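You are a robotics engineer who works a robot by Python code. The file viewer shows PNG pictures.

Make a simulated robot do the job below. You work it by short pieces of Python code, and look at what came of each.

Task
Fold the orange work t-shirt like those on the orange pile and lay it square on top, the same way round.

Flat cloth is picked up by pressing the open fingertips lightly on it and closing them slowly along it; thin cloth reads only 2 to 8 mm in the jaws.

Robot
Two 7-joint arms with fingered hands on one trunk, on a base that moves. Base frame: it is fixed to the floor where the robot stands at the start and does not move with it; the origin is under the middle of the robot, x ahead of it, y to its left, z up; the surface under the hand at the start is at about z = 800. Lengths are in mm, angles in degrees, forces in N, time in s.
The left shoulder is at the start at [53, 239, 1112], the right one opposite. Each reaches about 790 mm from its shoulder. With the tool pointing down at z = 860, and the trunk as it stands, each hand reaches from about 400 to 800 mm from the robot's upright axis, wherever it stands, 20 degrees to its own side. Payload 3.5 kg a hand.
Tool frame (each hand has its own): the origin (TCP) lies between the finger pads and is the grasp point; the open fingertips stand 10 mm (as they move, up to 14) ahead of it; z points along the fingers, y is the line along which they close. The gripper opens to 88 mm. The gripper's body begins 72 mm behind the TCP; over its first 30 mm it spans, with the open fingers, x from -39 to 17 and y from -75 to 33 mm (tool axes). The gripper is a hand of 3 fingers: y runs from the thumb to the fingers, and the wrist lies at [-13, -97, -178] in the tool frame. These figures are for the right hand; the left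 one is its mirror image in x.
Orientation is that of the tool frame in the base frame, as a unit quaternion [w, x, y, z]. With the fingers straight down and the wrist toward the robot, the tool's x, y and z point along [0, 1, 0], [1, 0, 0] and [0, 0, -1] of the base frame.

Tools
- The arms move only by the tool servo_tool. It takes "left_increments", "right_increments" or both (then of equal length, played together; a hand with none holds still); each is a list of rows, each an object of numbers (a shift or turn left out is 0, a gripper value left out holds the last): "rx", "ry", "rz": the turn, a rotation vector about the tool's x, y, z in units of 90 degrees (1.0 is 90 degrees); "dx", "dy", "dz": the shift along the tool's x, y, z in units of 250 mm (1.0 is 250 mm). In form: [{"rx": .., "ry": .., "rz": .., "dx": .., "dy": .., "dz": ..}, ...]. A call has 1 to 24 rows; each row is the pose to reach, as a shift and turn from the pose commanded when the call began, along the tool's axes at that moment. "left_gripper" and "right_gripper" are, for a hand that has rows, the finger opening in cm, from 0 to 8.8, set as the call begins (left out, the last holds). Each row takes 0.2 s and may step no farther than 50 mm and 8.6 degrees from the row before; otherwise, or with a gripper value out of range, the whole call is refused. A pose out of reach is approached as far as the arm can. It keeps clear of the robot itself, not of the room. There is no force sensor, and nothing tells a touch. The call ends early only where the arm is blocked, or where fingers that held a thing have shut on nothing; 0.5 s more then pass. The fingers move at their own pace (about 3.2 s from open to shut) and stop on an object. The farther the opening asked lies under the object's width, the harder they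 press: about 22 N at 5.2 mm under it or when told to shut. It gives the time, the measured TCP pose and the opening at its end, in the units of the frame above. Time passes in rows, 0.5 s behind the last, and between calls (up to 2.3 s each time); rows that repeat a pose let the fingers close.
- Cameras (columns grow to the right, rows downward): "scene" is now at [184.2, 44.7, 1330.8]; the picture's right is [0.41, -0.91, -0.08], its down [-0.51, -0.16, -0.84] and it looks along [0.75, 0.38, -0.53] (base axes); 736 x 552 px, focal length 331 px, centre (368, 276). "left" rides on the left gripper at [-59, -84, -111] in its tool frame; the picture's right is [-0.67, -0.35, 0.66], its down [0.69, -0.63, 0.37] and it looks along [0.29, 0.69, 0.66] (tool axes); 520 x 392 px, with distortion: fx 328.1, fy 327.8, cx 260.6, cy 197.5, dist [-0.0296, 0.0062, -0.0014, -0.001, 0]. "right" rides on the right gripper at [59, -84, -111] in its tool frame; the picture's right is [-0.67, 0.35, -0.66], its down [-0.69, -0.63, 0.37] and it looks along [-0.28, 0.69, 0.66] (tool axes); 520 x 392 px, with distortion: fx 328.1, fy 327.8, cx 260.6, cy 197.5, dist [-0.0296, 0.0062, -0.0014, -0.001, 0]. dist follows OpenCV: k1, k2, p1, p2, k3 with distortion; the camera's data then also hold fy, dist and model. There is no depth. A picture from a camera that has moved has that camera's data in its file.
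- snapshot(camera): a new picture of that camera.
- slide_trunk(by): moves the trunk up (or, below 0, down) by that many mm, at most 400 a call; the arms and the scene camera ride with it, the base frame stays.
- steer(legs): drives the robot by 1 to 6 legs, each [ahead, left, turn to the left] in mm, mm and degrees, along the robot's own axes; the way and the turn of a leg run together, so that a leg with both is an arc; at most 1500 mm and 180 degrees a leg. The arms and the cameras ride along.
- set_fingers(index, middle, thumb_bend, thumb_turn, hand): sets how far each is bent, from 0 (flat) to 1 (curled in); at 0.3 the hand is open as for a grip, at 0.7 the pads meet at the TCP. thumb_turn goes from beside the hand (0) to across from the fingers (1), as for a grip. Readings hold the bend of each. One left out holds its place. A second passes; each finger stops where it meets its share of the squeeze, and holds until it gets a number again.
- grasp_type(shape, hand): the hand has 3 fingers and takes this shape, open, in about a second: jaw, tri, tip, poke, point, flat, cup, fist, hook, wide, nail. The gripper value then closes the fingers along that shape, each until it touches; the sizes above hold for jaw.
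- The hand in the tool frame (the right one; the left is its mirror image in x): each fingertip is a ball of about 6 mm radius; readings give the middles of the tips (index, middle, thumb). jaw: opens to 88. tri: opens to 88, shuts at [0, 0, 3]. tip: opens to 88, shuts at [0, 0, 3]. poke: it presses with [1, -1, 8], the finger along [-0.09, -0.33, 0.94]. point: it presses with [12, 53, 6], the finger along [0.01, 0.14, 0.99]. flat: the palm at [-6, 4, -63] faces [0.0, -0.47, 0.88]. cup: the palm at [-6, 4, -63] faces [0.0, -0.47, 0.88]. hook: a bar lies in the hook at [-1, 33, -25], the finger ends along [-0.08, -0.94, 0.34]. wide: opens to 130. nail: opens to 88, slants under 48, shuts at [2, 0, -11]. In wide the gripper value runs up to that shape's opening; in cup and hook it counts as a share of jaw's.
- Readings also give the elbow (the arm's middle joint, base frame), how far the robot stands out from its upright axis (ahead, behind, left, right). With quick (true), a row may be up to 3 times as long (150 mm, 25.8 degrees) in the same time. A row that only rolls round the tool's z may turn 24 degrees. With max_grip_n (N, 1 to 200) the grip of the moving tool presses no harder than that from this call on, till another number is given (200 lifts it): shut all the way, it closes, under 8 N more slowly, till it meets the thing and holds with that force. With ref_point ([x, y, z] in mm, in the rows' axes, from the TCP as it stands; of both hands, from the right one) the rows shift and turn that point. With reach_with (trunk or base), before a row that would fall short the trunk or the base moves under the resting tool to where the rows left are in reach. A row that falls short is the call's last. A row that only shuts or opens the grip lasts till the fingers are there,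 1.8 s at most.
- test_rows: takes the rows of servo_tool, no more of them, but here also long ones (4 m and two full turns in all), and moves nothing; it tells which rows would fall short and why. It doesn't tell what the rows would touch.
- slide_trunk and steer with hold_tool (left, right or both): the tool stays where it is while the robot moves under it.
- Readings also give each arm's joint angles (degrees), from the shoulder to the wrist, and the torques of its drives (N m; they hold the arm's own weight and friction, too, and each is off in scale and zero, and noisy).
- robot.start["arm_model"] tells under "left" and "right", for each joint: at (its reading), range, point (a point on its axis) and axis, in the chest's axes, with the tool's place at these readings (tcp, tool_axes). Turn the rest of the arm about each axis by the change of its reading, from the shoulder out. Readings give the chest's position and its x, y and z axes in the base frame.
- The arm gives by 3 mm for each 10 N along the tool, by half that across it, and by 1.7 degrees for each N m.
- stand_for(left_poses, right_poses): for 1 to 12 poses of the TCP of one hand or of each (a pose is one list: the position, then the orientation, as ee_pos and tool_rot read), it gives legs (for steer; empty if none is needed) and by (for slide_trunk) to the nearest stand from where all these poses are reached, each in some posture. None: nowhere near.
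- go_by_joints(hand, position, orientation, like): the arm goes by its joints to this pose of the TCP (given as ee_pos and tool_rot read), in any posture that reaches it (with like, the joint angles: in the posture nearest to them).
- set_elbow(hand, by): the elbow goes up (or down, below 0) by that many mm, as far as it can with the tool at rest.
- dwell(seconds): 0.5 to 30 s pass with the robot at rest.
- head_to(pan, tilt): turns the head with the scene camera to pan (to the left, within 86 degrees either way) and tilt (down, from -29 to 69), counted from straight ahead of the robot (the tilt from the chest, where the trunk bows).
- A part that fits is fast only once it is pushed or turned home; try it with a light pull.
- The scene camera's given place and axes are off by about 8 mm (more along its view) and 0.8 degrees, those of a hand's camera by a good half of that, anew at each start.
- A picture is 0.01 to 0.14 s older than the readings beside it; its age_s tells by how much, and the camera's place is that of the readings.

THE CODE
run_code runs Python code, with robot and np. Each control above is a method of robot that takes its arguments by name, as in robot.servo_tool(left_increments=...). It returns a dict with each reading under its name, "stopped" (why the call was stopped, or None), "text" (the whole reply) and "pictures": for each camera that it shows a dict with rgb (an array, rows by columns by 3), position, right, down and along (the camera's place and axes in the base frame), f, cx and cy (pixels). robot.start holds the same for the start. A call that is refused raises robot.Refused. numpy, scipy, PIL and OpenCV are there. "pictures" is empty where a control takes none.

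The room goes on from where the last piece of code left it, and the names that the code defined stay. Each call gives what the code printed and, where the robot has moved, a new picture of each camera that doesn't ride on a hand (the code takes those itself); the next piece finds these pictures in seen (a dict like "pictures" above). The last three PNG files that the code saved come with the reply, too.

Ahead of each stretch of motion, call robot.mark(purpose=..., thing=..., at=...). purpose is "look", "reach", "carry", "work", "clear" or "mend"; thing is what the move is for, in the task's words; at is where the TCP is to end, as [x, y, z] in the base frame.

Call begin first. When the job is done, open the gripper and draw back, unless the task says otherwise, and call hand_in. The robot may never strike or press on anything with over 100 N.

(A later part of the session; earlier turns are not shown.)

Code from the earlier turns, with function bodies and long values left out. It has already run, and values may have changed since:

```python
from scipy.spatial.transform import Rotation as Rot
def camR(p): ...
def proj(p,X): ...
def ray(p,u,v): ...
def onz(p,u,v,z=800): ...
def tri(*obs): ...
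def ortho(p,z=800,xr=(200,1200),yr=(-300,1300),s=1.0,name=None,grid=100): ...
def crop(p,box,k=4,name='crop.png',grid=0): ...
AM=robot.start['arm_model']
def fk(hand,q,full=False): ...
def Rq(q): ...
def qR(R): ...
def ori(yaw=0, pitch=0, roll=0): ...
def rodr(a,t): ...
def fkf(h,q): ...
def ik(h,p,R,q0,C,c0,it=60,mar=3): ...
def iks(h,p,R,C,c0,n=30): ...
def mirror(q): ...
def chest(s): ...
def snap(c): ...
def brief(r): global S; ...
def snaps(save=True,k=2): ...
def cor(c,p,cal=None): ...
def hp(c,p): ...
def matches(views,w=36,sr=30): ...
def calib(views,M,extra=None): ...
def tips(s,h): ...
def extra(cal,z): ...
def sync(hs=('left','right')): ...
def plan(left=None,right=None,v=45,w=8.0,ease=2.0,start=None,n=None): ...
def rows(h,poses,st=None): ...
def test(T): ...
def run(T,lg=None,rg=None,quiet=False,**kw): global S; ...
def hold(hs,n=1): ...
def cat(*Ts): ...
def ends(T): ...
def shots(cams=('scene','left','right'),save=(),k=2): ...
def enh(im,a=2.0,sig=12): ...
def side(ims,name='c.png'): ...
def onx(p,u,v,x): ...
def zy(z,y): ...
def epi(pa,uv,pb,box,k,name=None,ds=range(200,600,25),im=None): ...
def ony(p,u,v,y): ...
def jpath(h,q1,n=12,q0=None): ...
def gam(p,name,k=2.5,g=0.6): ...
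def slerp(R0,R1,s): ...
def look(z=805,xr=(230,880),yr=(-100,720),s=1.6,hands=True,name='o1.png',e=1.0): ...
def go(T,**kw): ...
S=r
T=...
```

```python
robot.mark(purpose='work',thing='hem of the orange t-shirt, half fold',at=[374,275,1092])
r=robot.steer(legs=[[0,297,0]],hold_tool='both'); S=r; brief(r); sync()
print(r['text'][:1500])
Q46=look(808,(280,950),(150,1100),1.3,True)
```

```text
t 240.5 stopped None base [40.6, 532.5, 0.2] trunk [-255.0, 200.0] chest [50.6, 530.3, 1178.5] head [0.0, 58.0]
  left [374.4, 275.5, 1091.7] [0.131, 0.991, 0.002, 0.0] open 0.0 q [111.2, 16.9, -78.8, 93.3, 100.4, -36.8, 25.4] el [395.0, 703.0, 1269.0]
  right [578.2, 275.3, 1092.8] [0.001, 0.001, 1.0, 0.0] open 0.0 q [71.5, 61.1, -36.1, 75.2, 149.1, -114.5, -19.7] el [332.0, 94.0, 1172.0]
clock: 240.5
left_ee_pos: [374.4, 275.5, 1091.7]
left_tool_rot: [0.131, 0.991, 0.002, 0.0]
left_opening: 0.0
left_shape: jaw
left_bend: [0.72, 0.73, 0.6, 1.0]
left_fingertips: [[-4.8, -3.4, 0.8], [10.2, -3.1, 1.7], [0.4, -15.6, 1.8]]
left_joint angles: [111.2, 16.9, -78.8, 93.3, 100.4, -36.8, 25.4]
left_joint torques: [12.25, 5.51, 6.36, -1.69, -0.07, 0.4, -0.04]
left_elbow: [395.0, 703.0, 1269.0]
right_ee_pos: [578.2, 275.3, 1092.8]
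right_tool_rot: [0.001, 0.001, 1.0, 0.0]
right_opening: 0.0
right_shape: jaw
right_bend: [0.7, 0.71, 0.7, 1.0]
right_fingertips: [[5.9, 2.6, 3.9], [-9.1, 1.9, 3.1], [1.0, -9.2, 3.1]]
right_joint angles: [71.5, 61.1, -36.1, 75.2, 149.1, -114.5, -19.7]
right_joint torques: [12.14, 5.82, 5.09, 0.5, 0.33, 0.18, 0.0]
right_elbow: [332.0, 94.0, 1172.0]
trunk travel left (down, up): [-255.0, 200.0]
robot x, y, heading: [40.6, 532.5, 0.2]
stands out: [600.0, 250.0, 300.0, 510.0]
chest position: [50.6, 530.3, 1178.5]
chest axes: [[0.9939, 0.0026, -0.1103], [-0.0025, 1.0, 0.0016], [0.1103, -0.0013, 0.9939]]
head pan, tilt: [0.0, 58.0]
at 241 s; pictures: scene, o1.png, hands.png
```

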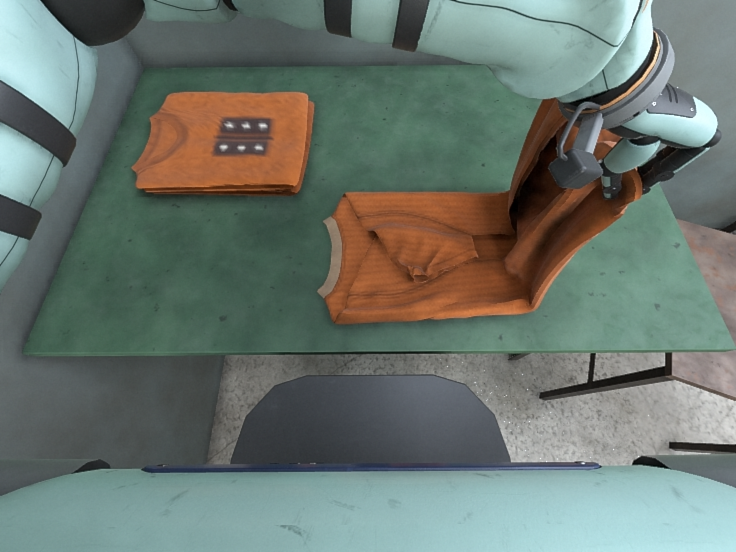

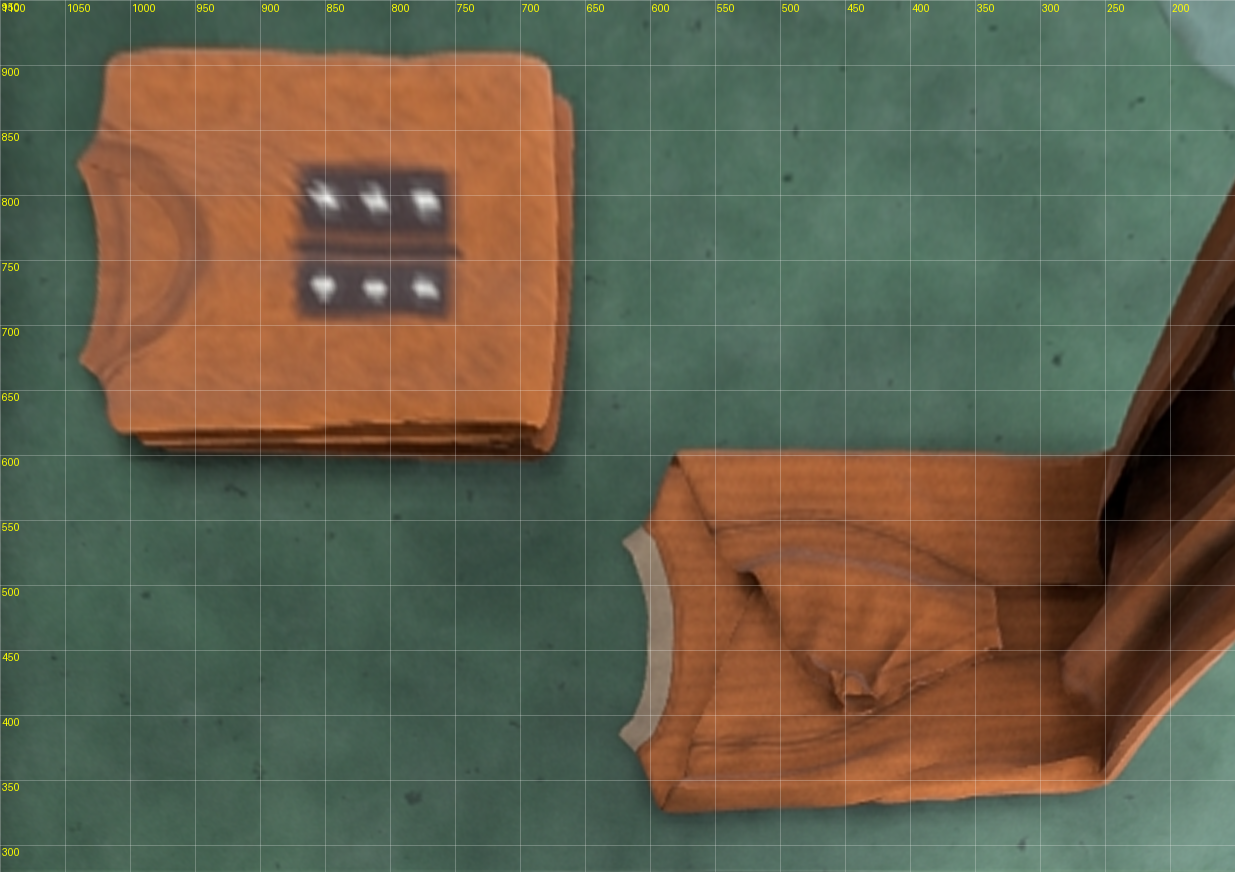

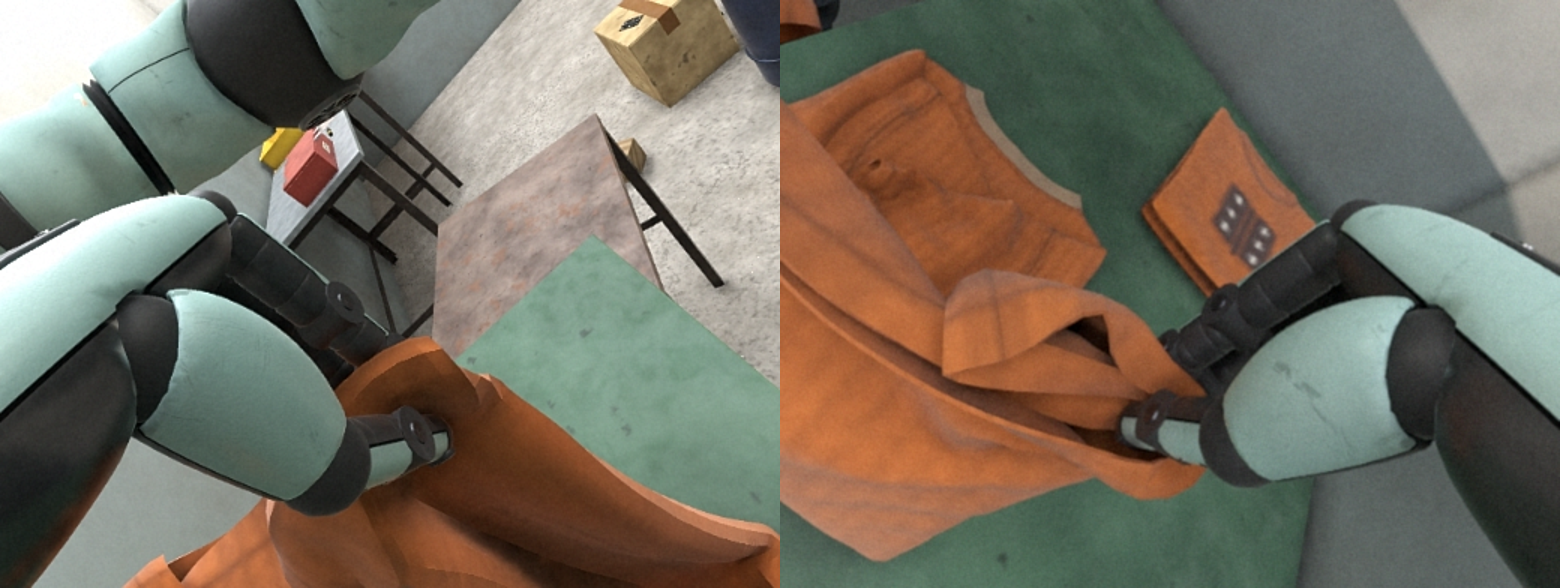

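```python
robot.mark(purpose='work',thing='hem of the orange t-shirt, half fold',at=[362,578,830])
T=plan(left=[(np.array([371,335,1062.]),ori(-90,18)),(np.array([366,450,948.]),ori(-90,25)),(np.array([363,535,868.]),ori(-90,30))],
       right=[(np.array([578,335,1062.]),ori(90,-2)),(np.array([576,450,948.]),ori(90,-8)),(np.array([574,535,868.]),ori(90,-12))],v=30)
print(len(T['left']))
go(T)
Q47=look(812,(280,720),(150,750),2.0,True)
```

```text
14
t 243.7 stopped None base [40.6, 532.5, 0.2] trunk [-255.0, 200.0] chest [50.5, 532.9, 1178.5] head [0.0, 58.0]
  left [363.2, 537.2, 867.5] [0.258, 0.966, 0.0, 0.002] open 0.0 q [72.2, 55.3, -101.9, 119.8, 48.6, 7.6, 7.1] el [341.0, 950.0, 1129.0]
  right [574.1, 536.6, 867.6] [0.0, 0.0, 0.995, -0.104] open 0.0 q [68.5, 20.9, -53.2, 65.8, 102.2, -87.3, -15.7] el [383.0, 272.0, 1064.0]
  ! left joints allow a turn about the tool's z of: [150.0, -110.0]
  ! right joints allow a turn about the tool's z of: [150.0, -30.0]
at 244 s; pictures: scene, o1.png, hands.png
```

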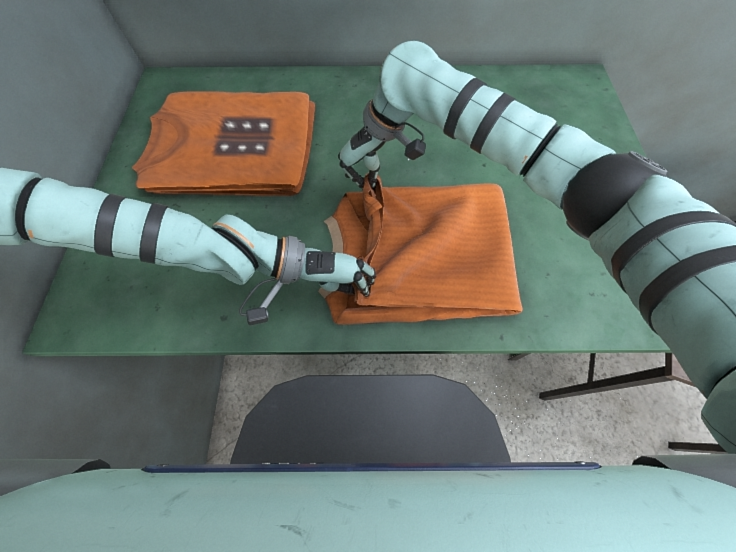

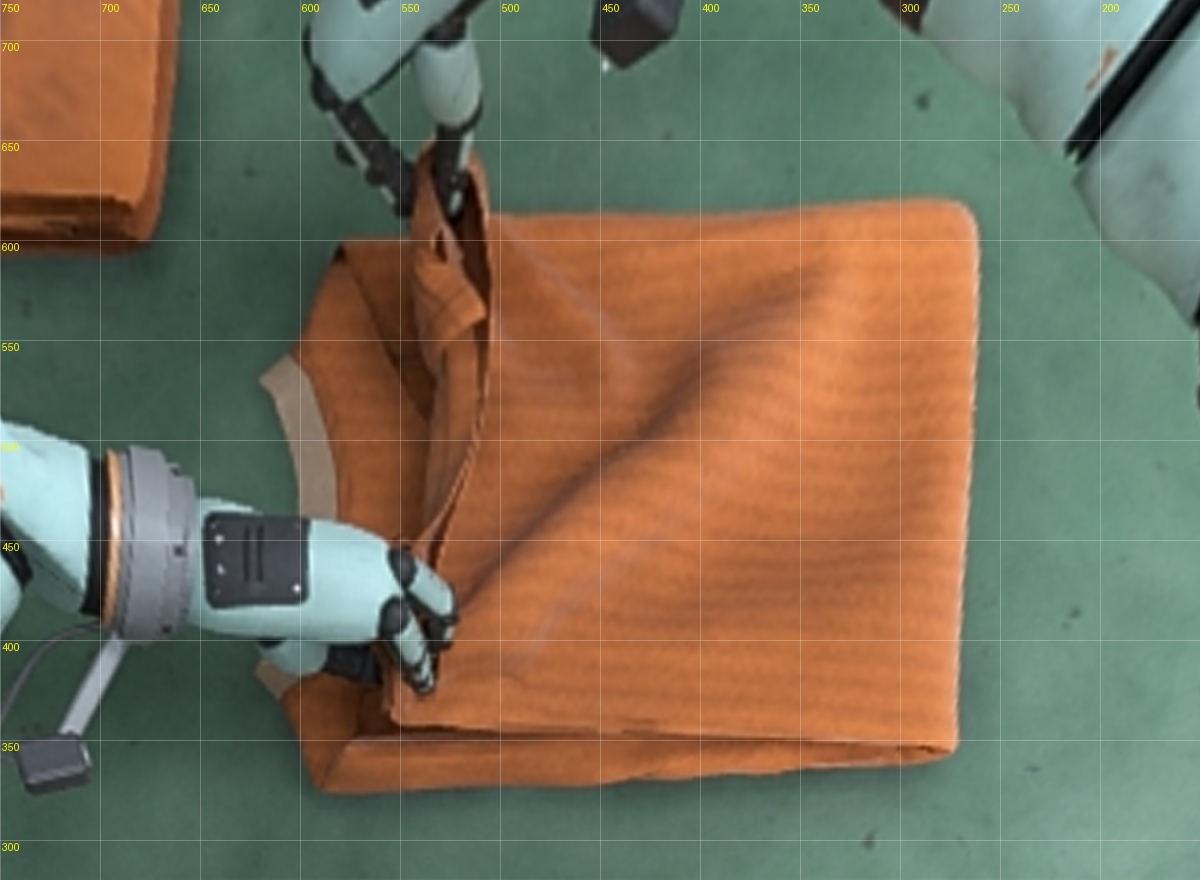

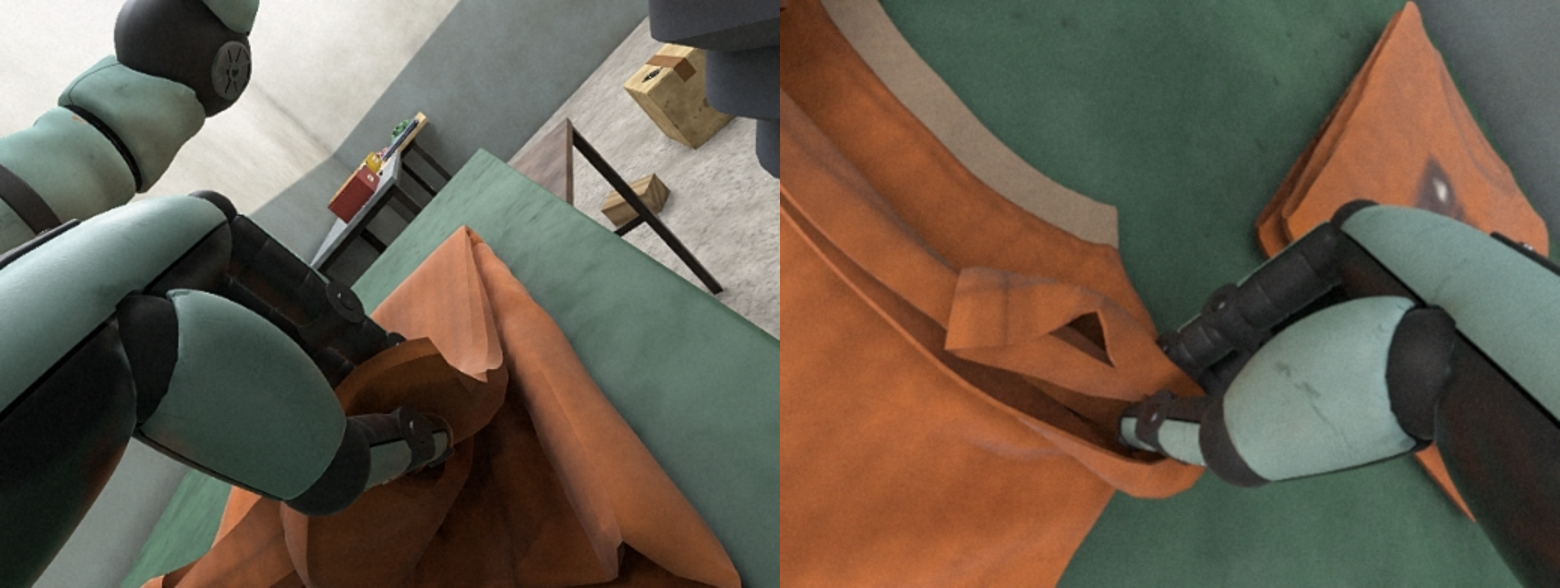

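```python
T=plan(left=[(np.array([360,545,850.]),ori(-90,30)),(np.array([357,550,836.]),ori(-90,30))],
       right=[(np.array([572,565,850.]),ori(90,-15)),(np.array([569,584,832.]),ori(90,-20))],v=16)
go(T)
Q48=look(818,(280,720),(150,750),2.0,True)
```

```text
t 245.8 stopped None base [40.6, 532.5, 0.2] trunk [-255.0, 200.0] chest [50.3, 533.3, 1178.5] head [0.0, 58.0]
  left [356.9, 551.4, 835.8] [0.259, 0.966, 0.0, 0.001] open 0.0 q [69.0, 54.7, -104.5, 116.4, 44.7, 12.0, 4.6] el [335.1, 952.0, 1114.0]
  right [569.2, 585.5, 831.5] [0.0, 0.001, 0.985, -0.172] open 0.0 q [73.4, 7.5, -58.2, 48.9, 96.6, -86.2, -15.7] el [381.0, 348.0, 1069.0]
  ! left joints allow a turn about the tool's z of: [150.0, -110.0]
  ! right joints allow a turn about the tool's z of: [120.0, -10.0]
at 246 s; pictures: scene, o1.png, hands.png
```

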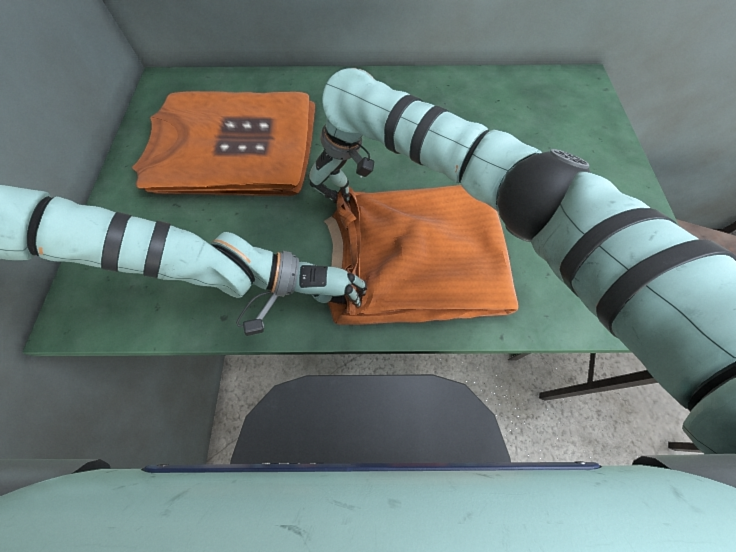

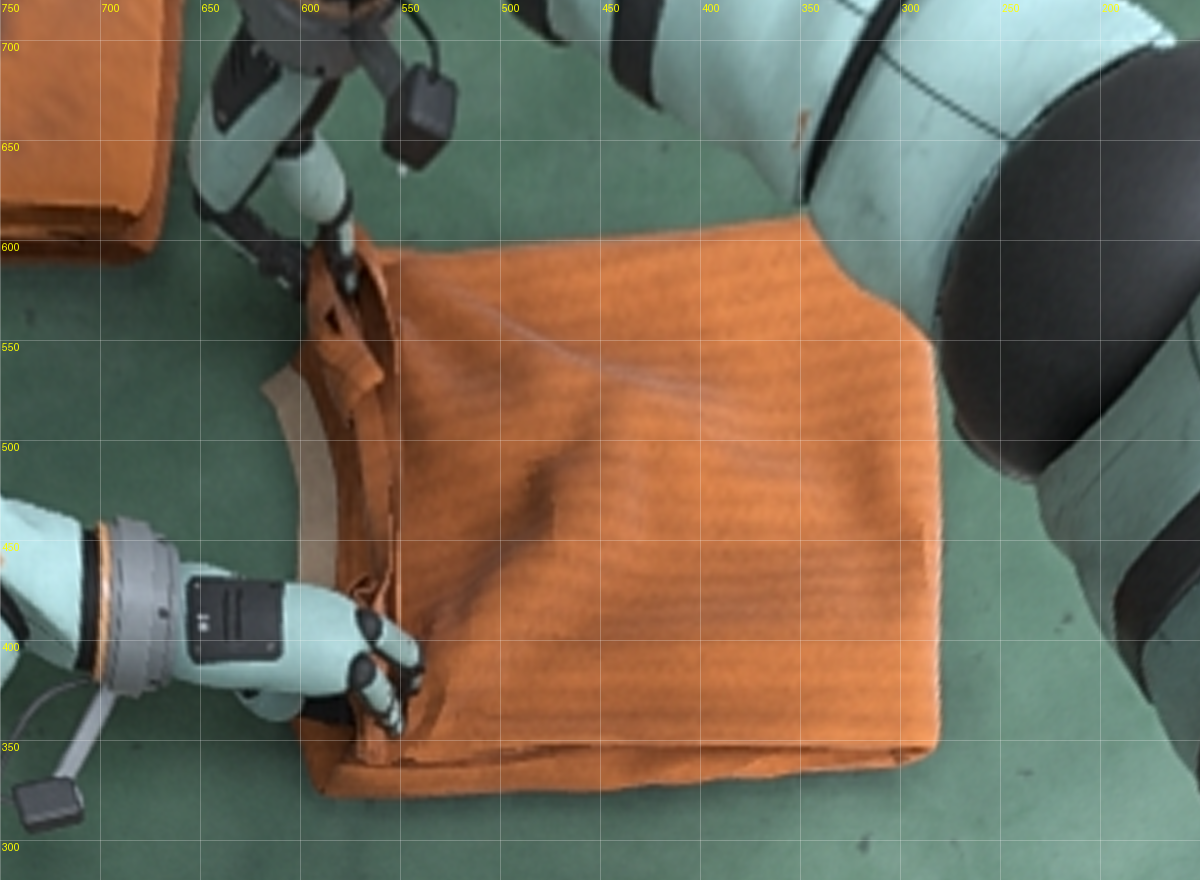

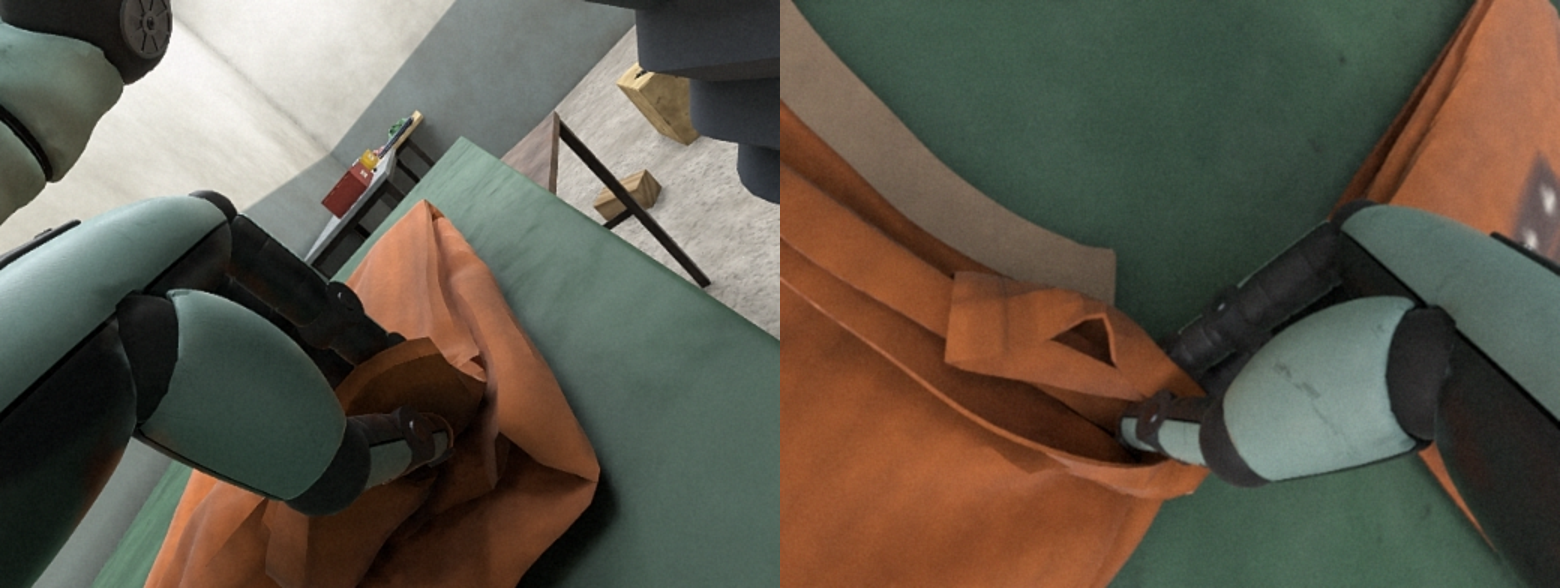

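```python
robot.mark(purpose='clear',thing='hem of the orange t-shirt',at=[357,610,890])
T=plan(left=[(np.array([357,580,845.]),ori(-90,30)),(np.array([359,605,885.]),ori(-90,24))],
       right=[(np.array([569,608,839.]),ori(90,-14)),(np.array([569,618,880.]),ori(90,-4))],v=16)
print(test(T)['text'][:200])
run(hold(['left','right'],1),lg=2.0,rg=2.0,quiet=True)
go(T)
Q49=look(818,(280,720),(150,750),2.0,True)
```

```text
8 rows: every row is in reach
left fingertips at the last pose, as now bent (base frame): [[354.0, 609.0, 882.0], [369.0, 609.0, 882.0], [359.0, 621.0, 876.0]]
right fingertips at the last pose, as now bent (base frame): [[564.0, 623.0, 876.0], [578.0, 621.0, 877.0], [568.0, 611.0, 878.0]]
every row is in reach
left fingertips at the last pose, as now bent (base frame): [[354.0, 609.0, 882.0], [369.0, 609.0, 882.0], [359.0, 621.0, 876.0]]
right fingertips at the last pose, as now bent (
t 249.2 stopped None base [40.6, 532.5, 0.2] trunk [-255.0, 200.0] chest [50.4, 533.5, 1178.5] head [0.0, 58.0]
  left [358.6, 607.2, 884.0] [0.208, 0.978, 0.0, 0.001] open 19.4 q [85.8, 65.9, -116.8, 126.3, 41.6, 12.8, 13.4] el [326.0, 976.0, 1202.0]
  right [569.5, 620.2, 879.5] [0.002, 0.001, 0.999, -0.037] open 20.3 q [71.0, 11.1, -50.8, 57.9, 99.7, -80.5, -18.7] el [382.0, 325.0, 1064.0]
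  ! left joints allow a turn about the tool's z of: [160.0, -10.0]
  ! right joints allow a turn about the tool's z of: [130.0, -20.0]
at 249 s; pictures: scene, o1.png, hands.png
```

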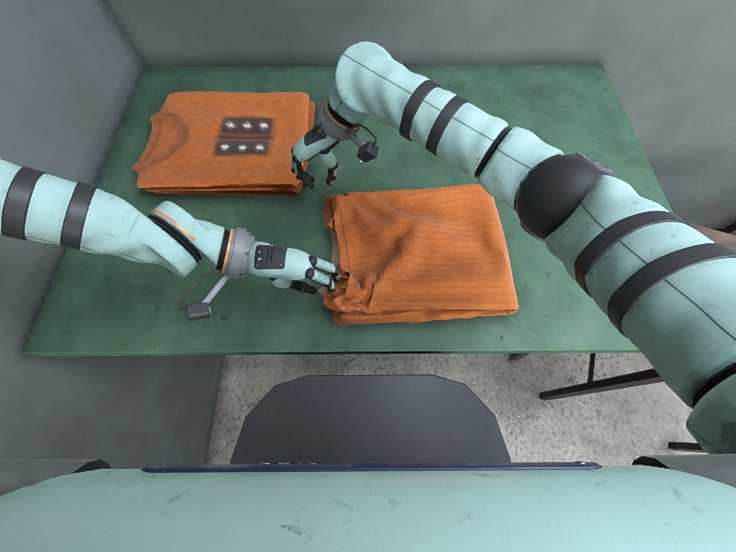

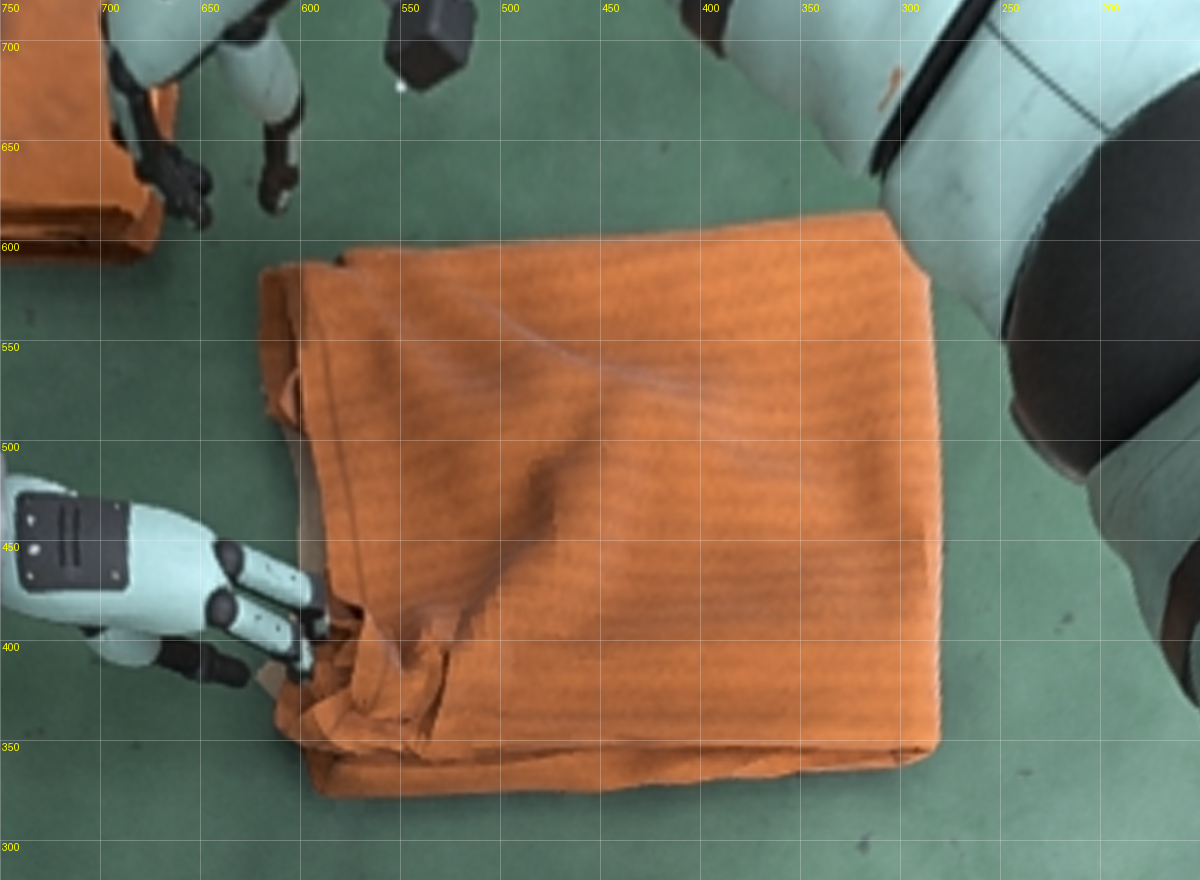

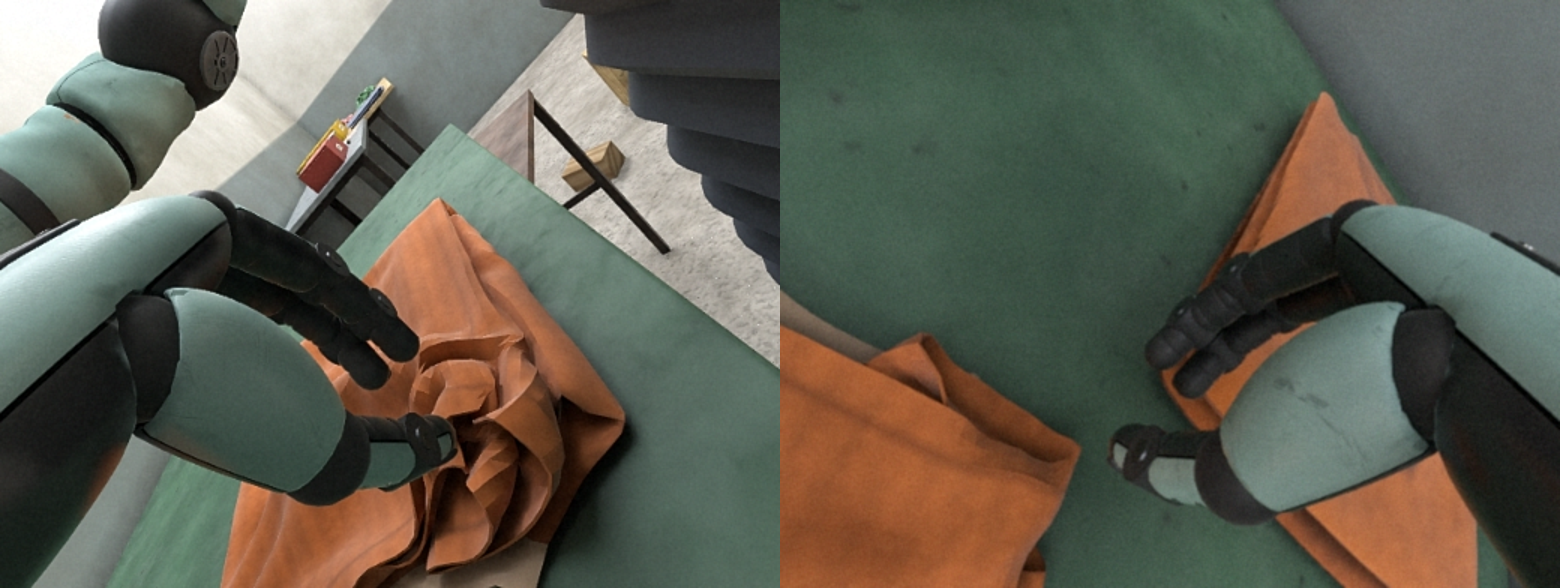

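```python
crop(Q49['left'],(230,190,430,392),5,'c1.png',grid=20)
u,v=proj(Q49['scene'],[380,570,825])
crop(Q49['scene'],(int(u-45),int(v-45),int(u+65),int(v+40)),10,'c2.png',grid=10)
```

```text
at 249 s; pictures: c1.png, c2.png
```

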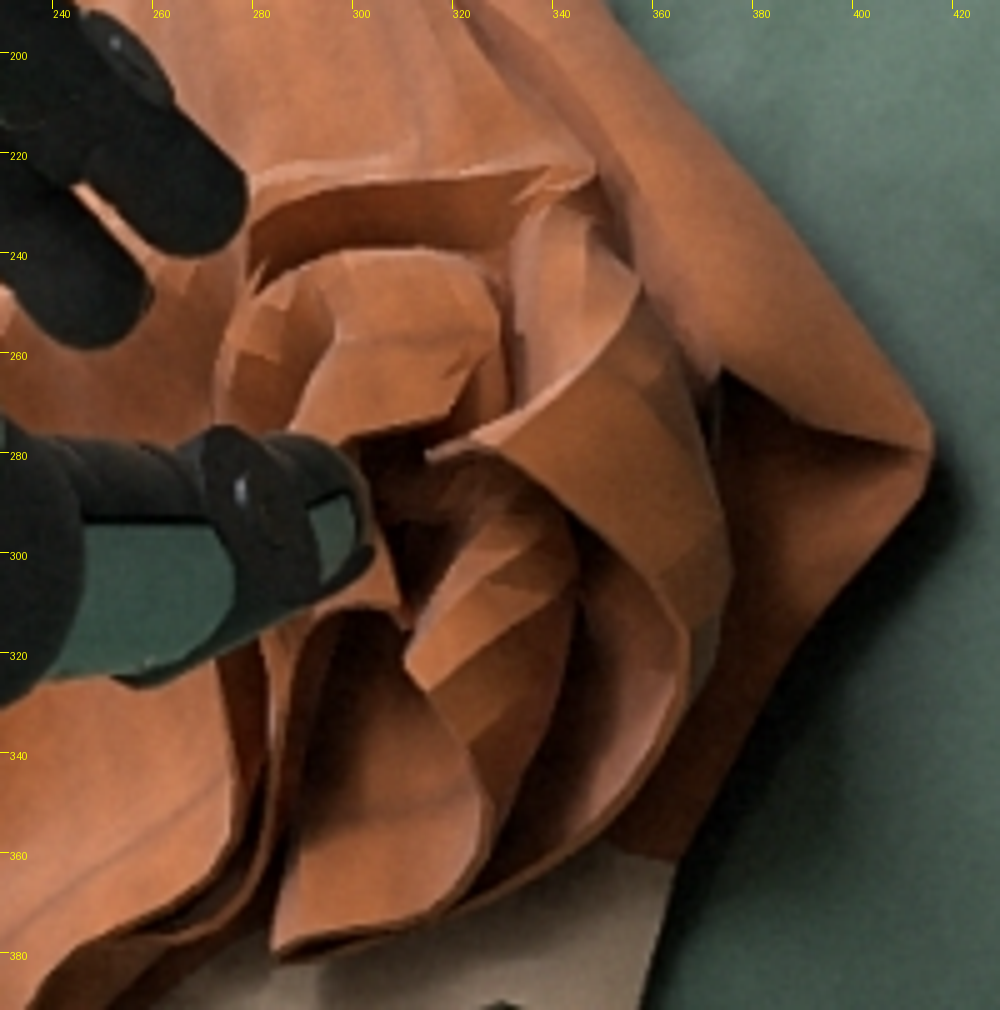

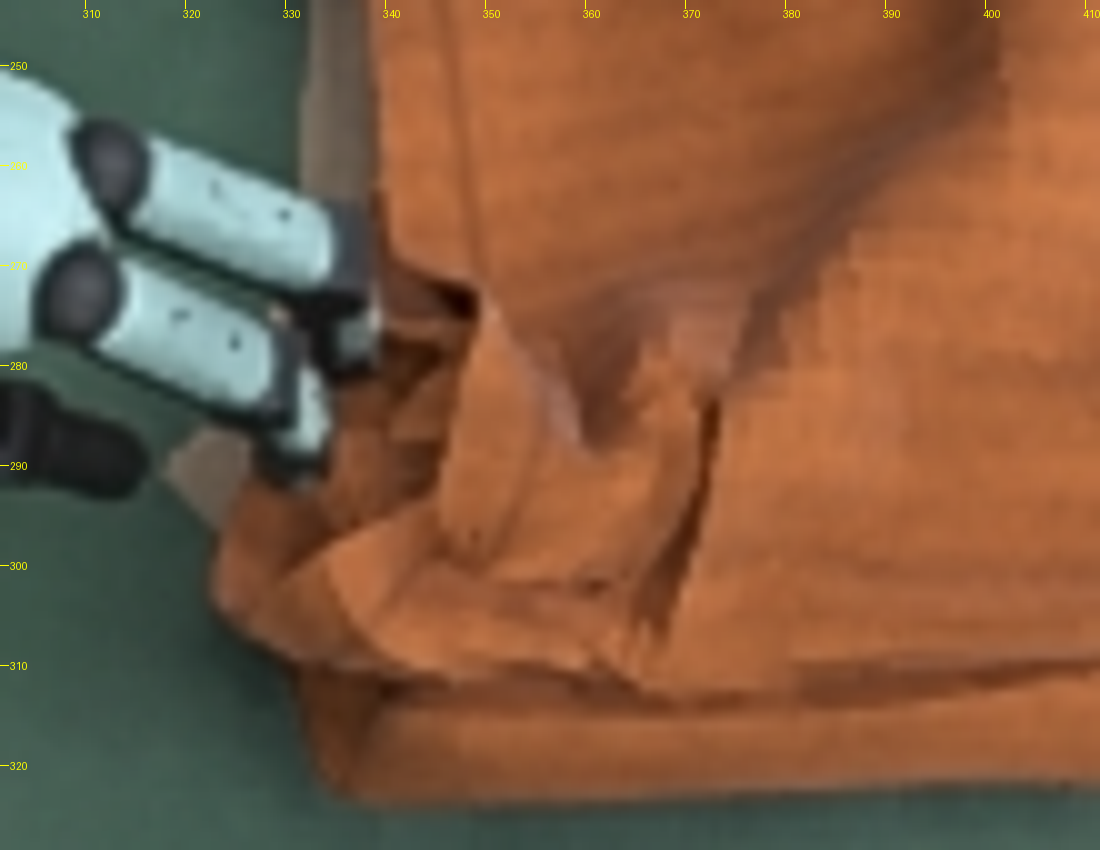

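```python
L=Q49['left'];Sc=Q49['scene']
for nm,a,b in [('pleat near end',(346,223),(365,311)),('pleat far end',(279,228),(372,283)),('top hem corner',(319,273),(345,298)),('outer point',(315,281),(334,298)),('outer fold',(358,247),(342,310)),('flap tip',(284,381),(329,275)),('outer bottom',(366,318),(323,301)),('shoulder',(415,280),(335,323))]:
    print(nm,tri((L,*a),(Sc,*b)))
```

```text
pleat near end (array([338.3604857 , 540.3765347 , 829.44406384]), [1.66189006079152, 1.6618900607913782])
pleat far end (array([375.88933686, 528.15104986, 855.22809405]), [3.153728054086651, 3.1537280540866615])
top hem corner (array([361.64546388, 573.59932927, 837.05241708]), [1.2190641568281928, 1.219064156828126])
outer point (array([358.54326004, 590.86686073, 847.49933799]), [1.9814434628616093, 1.9814434628617352])
outer fold (array([336.97510373, 577.73435113, 837.49092411]), [2.2035594561696885, 2.2035594561696206])
flap tip (array([412.92767484, 604.99989882, 819.82143787]), [2.253315471680473, 2.2533154716804926])
outer bottom (array([354.79957026, 610.57141484, 828.14345288]), [3.553374716980244, 3.5533747169804686])
shoulder (array([325.951416  , 591.55862214, 807.35028452]), [0.5364849814998812, 0.5364849814998357])
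at 249 s; pictures: none, as the robot has not moved
```

```python
robot.mark(purpose='reach',thing='near hem corner of the orange t-shirt',at=[359,574,834])
go(plan(left=[(np.array([359,580,868.]),ori(-90,16)),(np.array([359,574,834.]),ori(-90,14))],v=14),lg=3.6,quiet=True)
run(hold(['left'],1),lg=0,quiet=True)
robot.mark(purpose='work',thing='near hem corner of the orange t-shirt',at=[343,596,836])
go(plan(left=[(np.array([352,584,840.]),ori(-90,22)),(np.array([343,596,837.]),ori(-90,30))],v=12))
Q50=look(818,(280,720),(150,750),2.0,True)
```

```text
t 254.5 stopped None base [40.6, 532.5, 0.2] trunk [-255.0, 200.0] chest [50.4, 533.4, 1178.5] head [0.0, 58.0]
  left [343.0, 597.5, 836.5] [0.258, 0.966, -0.001, 0.0] open 0.0 q [69.9, 62.3, -109.5, 119.6, 35.9, 17.9, 7.0] el [315.0, 981.0, 1135.0]
  right [569.5, 619.8, 879.5] [0.002, 0.001, 0.999, -0.037] open 20.3 q [71.0, 11.1, -50.8, 57.9, 99.7, -80.5, -18.7] el [382.0, 325.0, 1064.0]
  ! left joints allow a turn about the tool's z of: [160.0, -120.0]
at 255 s; pictures: scene, o1.png, hands.png
```

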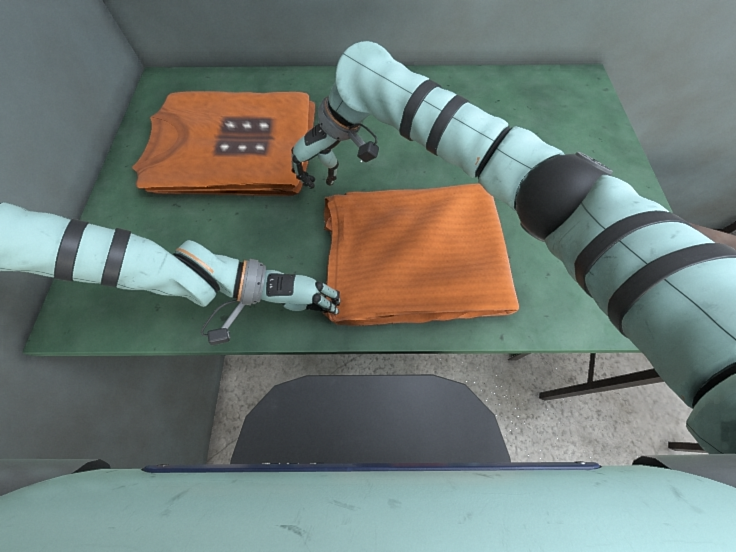

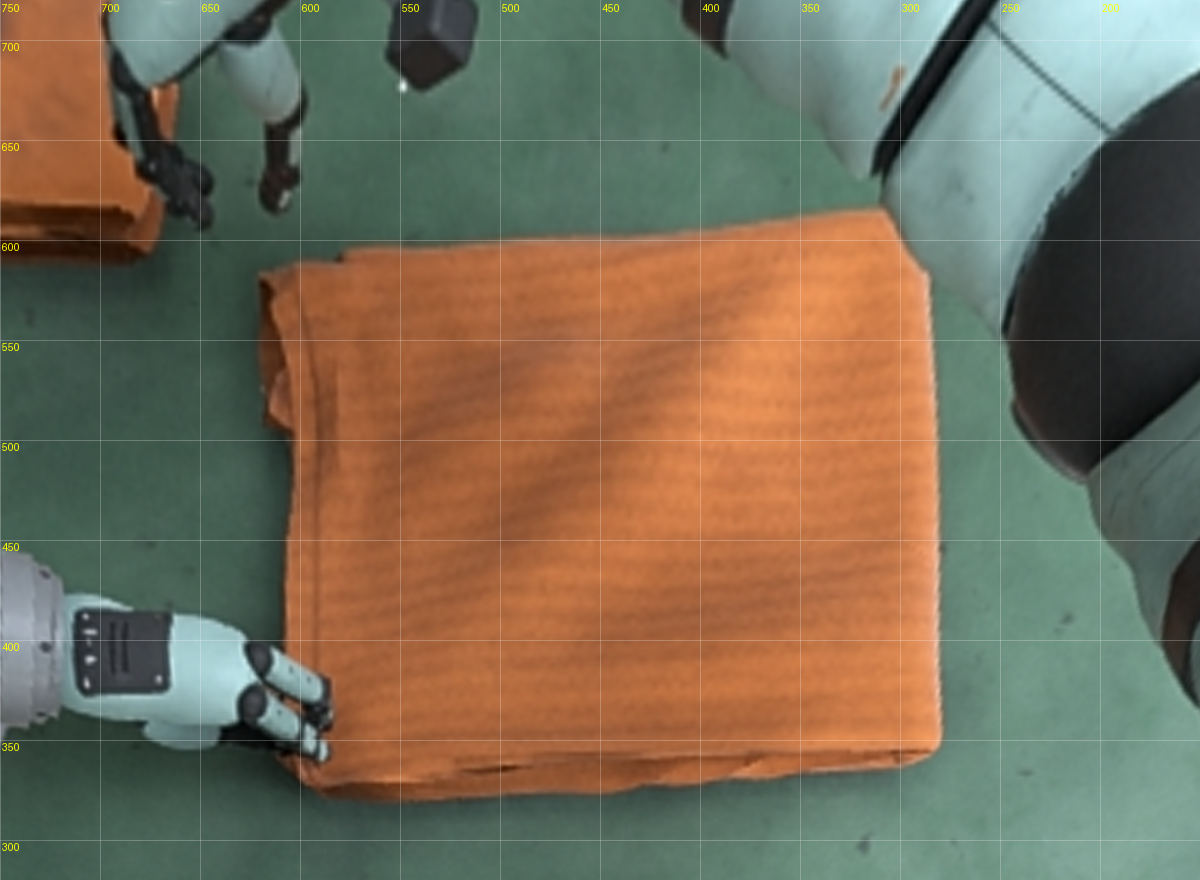

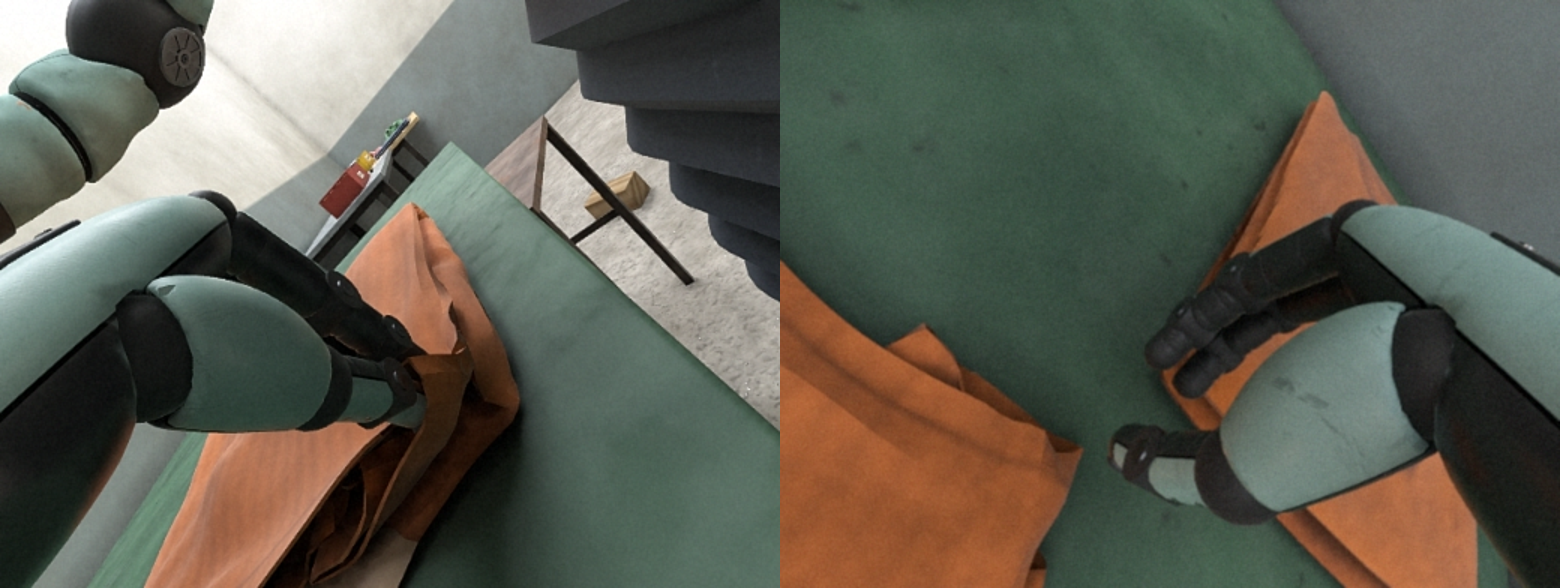

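```python
print(S['right_fingertips'],S['left_fingertips'])
am=robot.start['arm_model']['left']
print(am if not isinstance(am,dict) else {k:am[k] for k in am})
I=ortho(Q50['scene'],z=835,xr=(540,940),yr=(600,1080),s=2.4,grid=50); I.save('o2.png')
```

```text
[[4.7, 15.6, 4.4], [-9.2, 16.0, 2.9], [0.0, -15.7, 2.7]] [[-4.2, 7.2, 5.2], [8.2, 3.1, 4.1], [0.0, -4.6, 4.0]]
{'at': [-40.29, 75.76, 77.35, 129.44, 122.28, -95.19, 48.25], 'range': [[-66.0, 170.0], [-23.0, 147.0], [-147.0, 147.0], [2.0, 144.0], [-164.0, 164.0], [-164.0, 164.0], [-172.0, 172.0]], 'point': [[37.6, 171.3, 1.1], [24.7, 237.3, 5.7], [-5.8, 321.5, -5.7], [-56.5, 528.0, -14.5], [18.2, 524.8, 45.5], [165.6, 460.6, 154.9], [206.3, 460.6, 117.9]], 'axis': [[0.0009, -0.9549, -0.297], [0.7639, 0.1923, -0.616], [0.3372, -0.9328, 0.127], [0.6248, 0.1208, -0.7713], [-0.7581, 0.3304, -0.5623], [-0.8049, -0.5759, -0.1428], [-0.7399, -0.001, 0.6727]], 'slides': [False, False, False, False, False, False, False], 'tcp': [293.8, 448.1, -1.9], 'tool_axes': [[0.0005, 1.0, 0.0021], [0.9825, -0.0009, 0.1861], [0.1861, 0.002, -0.9825]]}
at 255 s; pictures: o2.png
```

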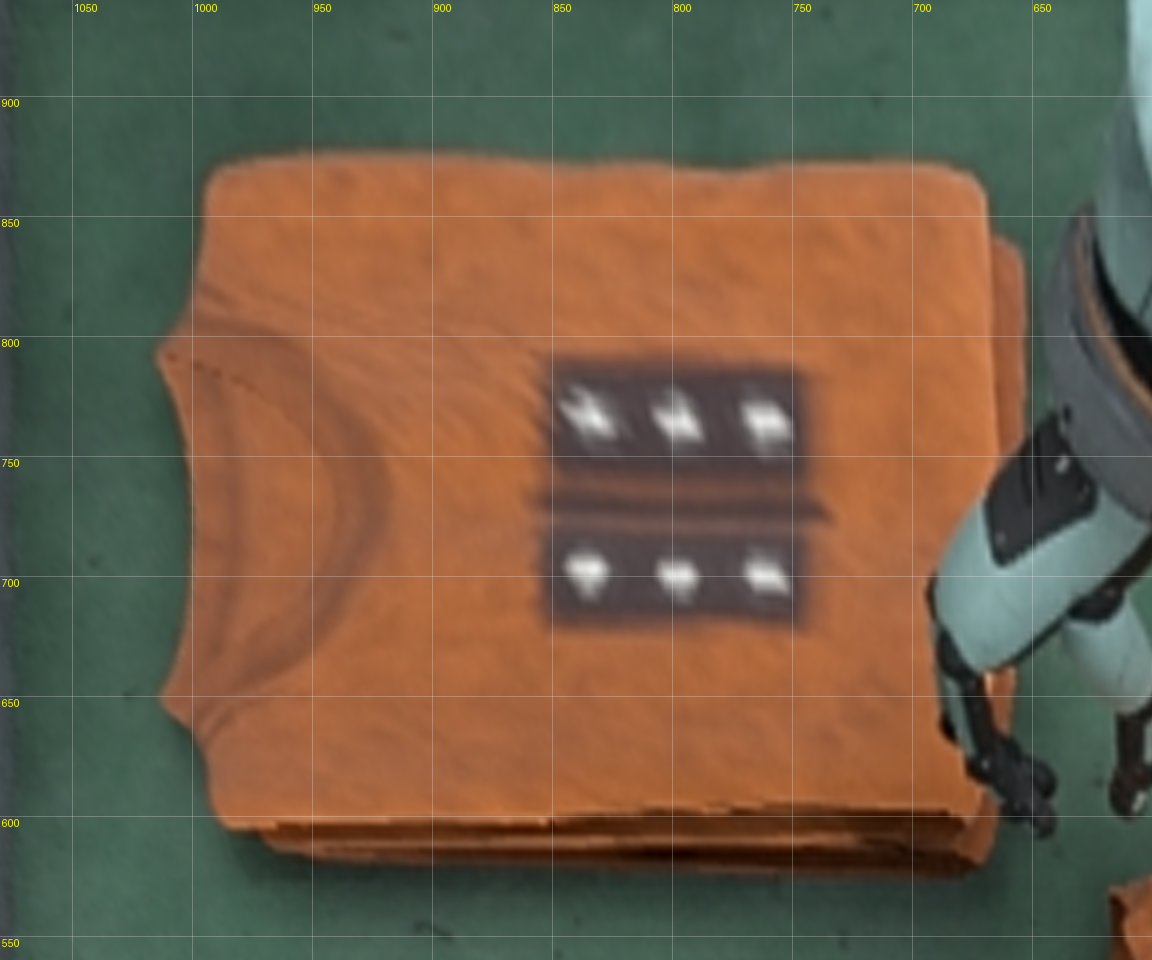

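```python
C0,c00=chest(S); b0=np.array(S['robot x, y, heading'])
def chest_at(bx,by,yaw,dz=0):
    Rz=Rot.from_euler('z',yaw-b0[2],degrees=True).as_matrix()
    rel=c00-np.array([b0[0],b0[1],0]); return Rz@C0, Rz@rel+np.array([bx,by,dz])
def shoulder(h,C,c0): 
    _,_,pts,_=fkf(h,S[h+'_joint angles']); return C@pts[1]+c0
print(shoulder('left',C0,c00),shoulder('right',C0,c00))
qs={'left':[70,20,-40,40,20,-10,30],'right':[70,20,-40,40,20,-10,-30]}
for h in qs: print(h,AM[h]['range'])
for (bx,by,yaw) in [(45,665,5),(45,700,4),(50,700,3),(45,740,3)]:
    C,c0=chest_at(bx,by,yaw)
    for h,y,yw in (('left',940,0),('right',695,10)):
        best=[]
        for p in (45,55,65):
            xm=None;q=np.array(qs[h],float)
            for x in range(780,920,5):
                q_,e,el=ik(h,[x,y,1115],ori(yw,p),q,C,c0,it=200)
                if e<1.5: xm=x;q=q_;ee=el
            best.append((p,xm))
        print((bx,by,yaw),h,best,q.round(0))
```

```text
[ 107.25431066  768.37799447 1185.69946742] [ 108.59582141  295.42938592 1185.83322027]
left [[-66.0, 170.0], [-23.0, 147.0], [-147.0, 147.0], [2.0, 144.0], [-164.0, 164.0], [-164.0, 164.0], [-172.0, 172.0]]
right [[-66.0, 170.0], [-23.0, 147.0], [-147.0, 147.0], [2.0, 144.0], [-164.0, 164.0], [-164.0, 164.0], [-172.0, 172.0]]
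(45, 665, 5) left [(45, 875), (55, 880), (65, 875)] [ 78.  14.  14.  20. -22.  12.  20.]
(45, 665, 5) right [(45, 875), (55, 875), (65, 875)] [ 90.  -5.  69.  13. -40.  20. -24.]
(45, 700, 4) left [(45, 880), (55, 885), (65, 880)] [ 79.   9.  26.  23. -32.  11.  18.]
(45, 700, 4) right [(45, 880), (55, 885), (65, 880)] [ 84.  -4.  43.  22. -21.  13. -15.]
(50, 700, 3) left [(45, 890), (55, 895), (65, 890)] [ 80.  10.  27.  20. -33.  12.  16.]
(50, 700, 3) right [(45, 880), (55, 885), (65, 880)] [ 84.  -5.  43.  23. -21.  12. -15.]
(45, 740, 3) left [(45, 885), (55, 890), (65, 885)] [ 82.   4.  45.  20. -45.  14.  10.]
(45, 740, 3) right [(45, 885), (55, 890), (65, 890)] [ 86.   3.  31.  11. -12.  18. -13.]
at 255 s; pictures: none, as the robot has not moved
```

```python
robot.mark(purpose='clear',thing='near hem corner of the orange t-shirt',at=[343,628,858])
run(hold(['left'],1),lg=1.6,quiet=True)
go(plan(left=[[343,612,846],[345,628,862]],v=14),quiet=True)
robot.mark(purpose='reach',thing='far long edge of the folded orange t-shirt',at=[584,560,814])
T=plan(left=[(np.array([385,622,905.]),ori(-74,22)),(np.array([500,590,915.]),ori(-35,2)),(np.array([583,560,880.]),ori(-3,-11))],
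       right=[(np.array([573,545,905.]),ori(72,-4)),(np.array([582,410,915.]),ori(33,-8)),(np.array([586,316,885.]),ori(0,-11))],v=40)
print(len(T['left']))
go(T,lg=4.8,rg=4.8)
print(S['right_fingertips'],S['left_fingertips'])
Q51=look(818,(280,720),(150,750),2.0,True)
```

```text
15
t 261.1 stopped None base [40.6, 532.5, 0.2] trunk [-255.0, 200.0] chest [50.7, 531.5, 1178.6] head [0.0, 58.0]
  left [583.4, 562.1, 880.2] [-0.069, 0.721, 0.686, -0.068] open 46.4 q [75.2, 31.3, -71.1, 86.3, 77.0, -89.8, 96.5] el [390.0, 834.0, 1106.0]
  right [586.1, 318.7, 885.5] [-0.067, 0.704, 0.704, -0.068] open 46.4 q [55.8, 53.4, -51.2, 98.0, 76.6, -89.6, 79.1] el [317.0, 104.0, 1083.0]
  ! left joints allow a turn about the tool's z of: [110.0, -80.0]
  ! right joints allow a turn about the tool's z of: [70.0, -120.0]
[[5.4, 29.2, 3.9], [-9.6, 31.0, 4.0], [-0.1, -30.9, 2.7]] [[-4.8, 29.2, 2.7], [9.1, 29.7, 4.1], [0.4, -31.0, 2.8]]
at 261 s; pictures: scene, o1.png, hands.png
```

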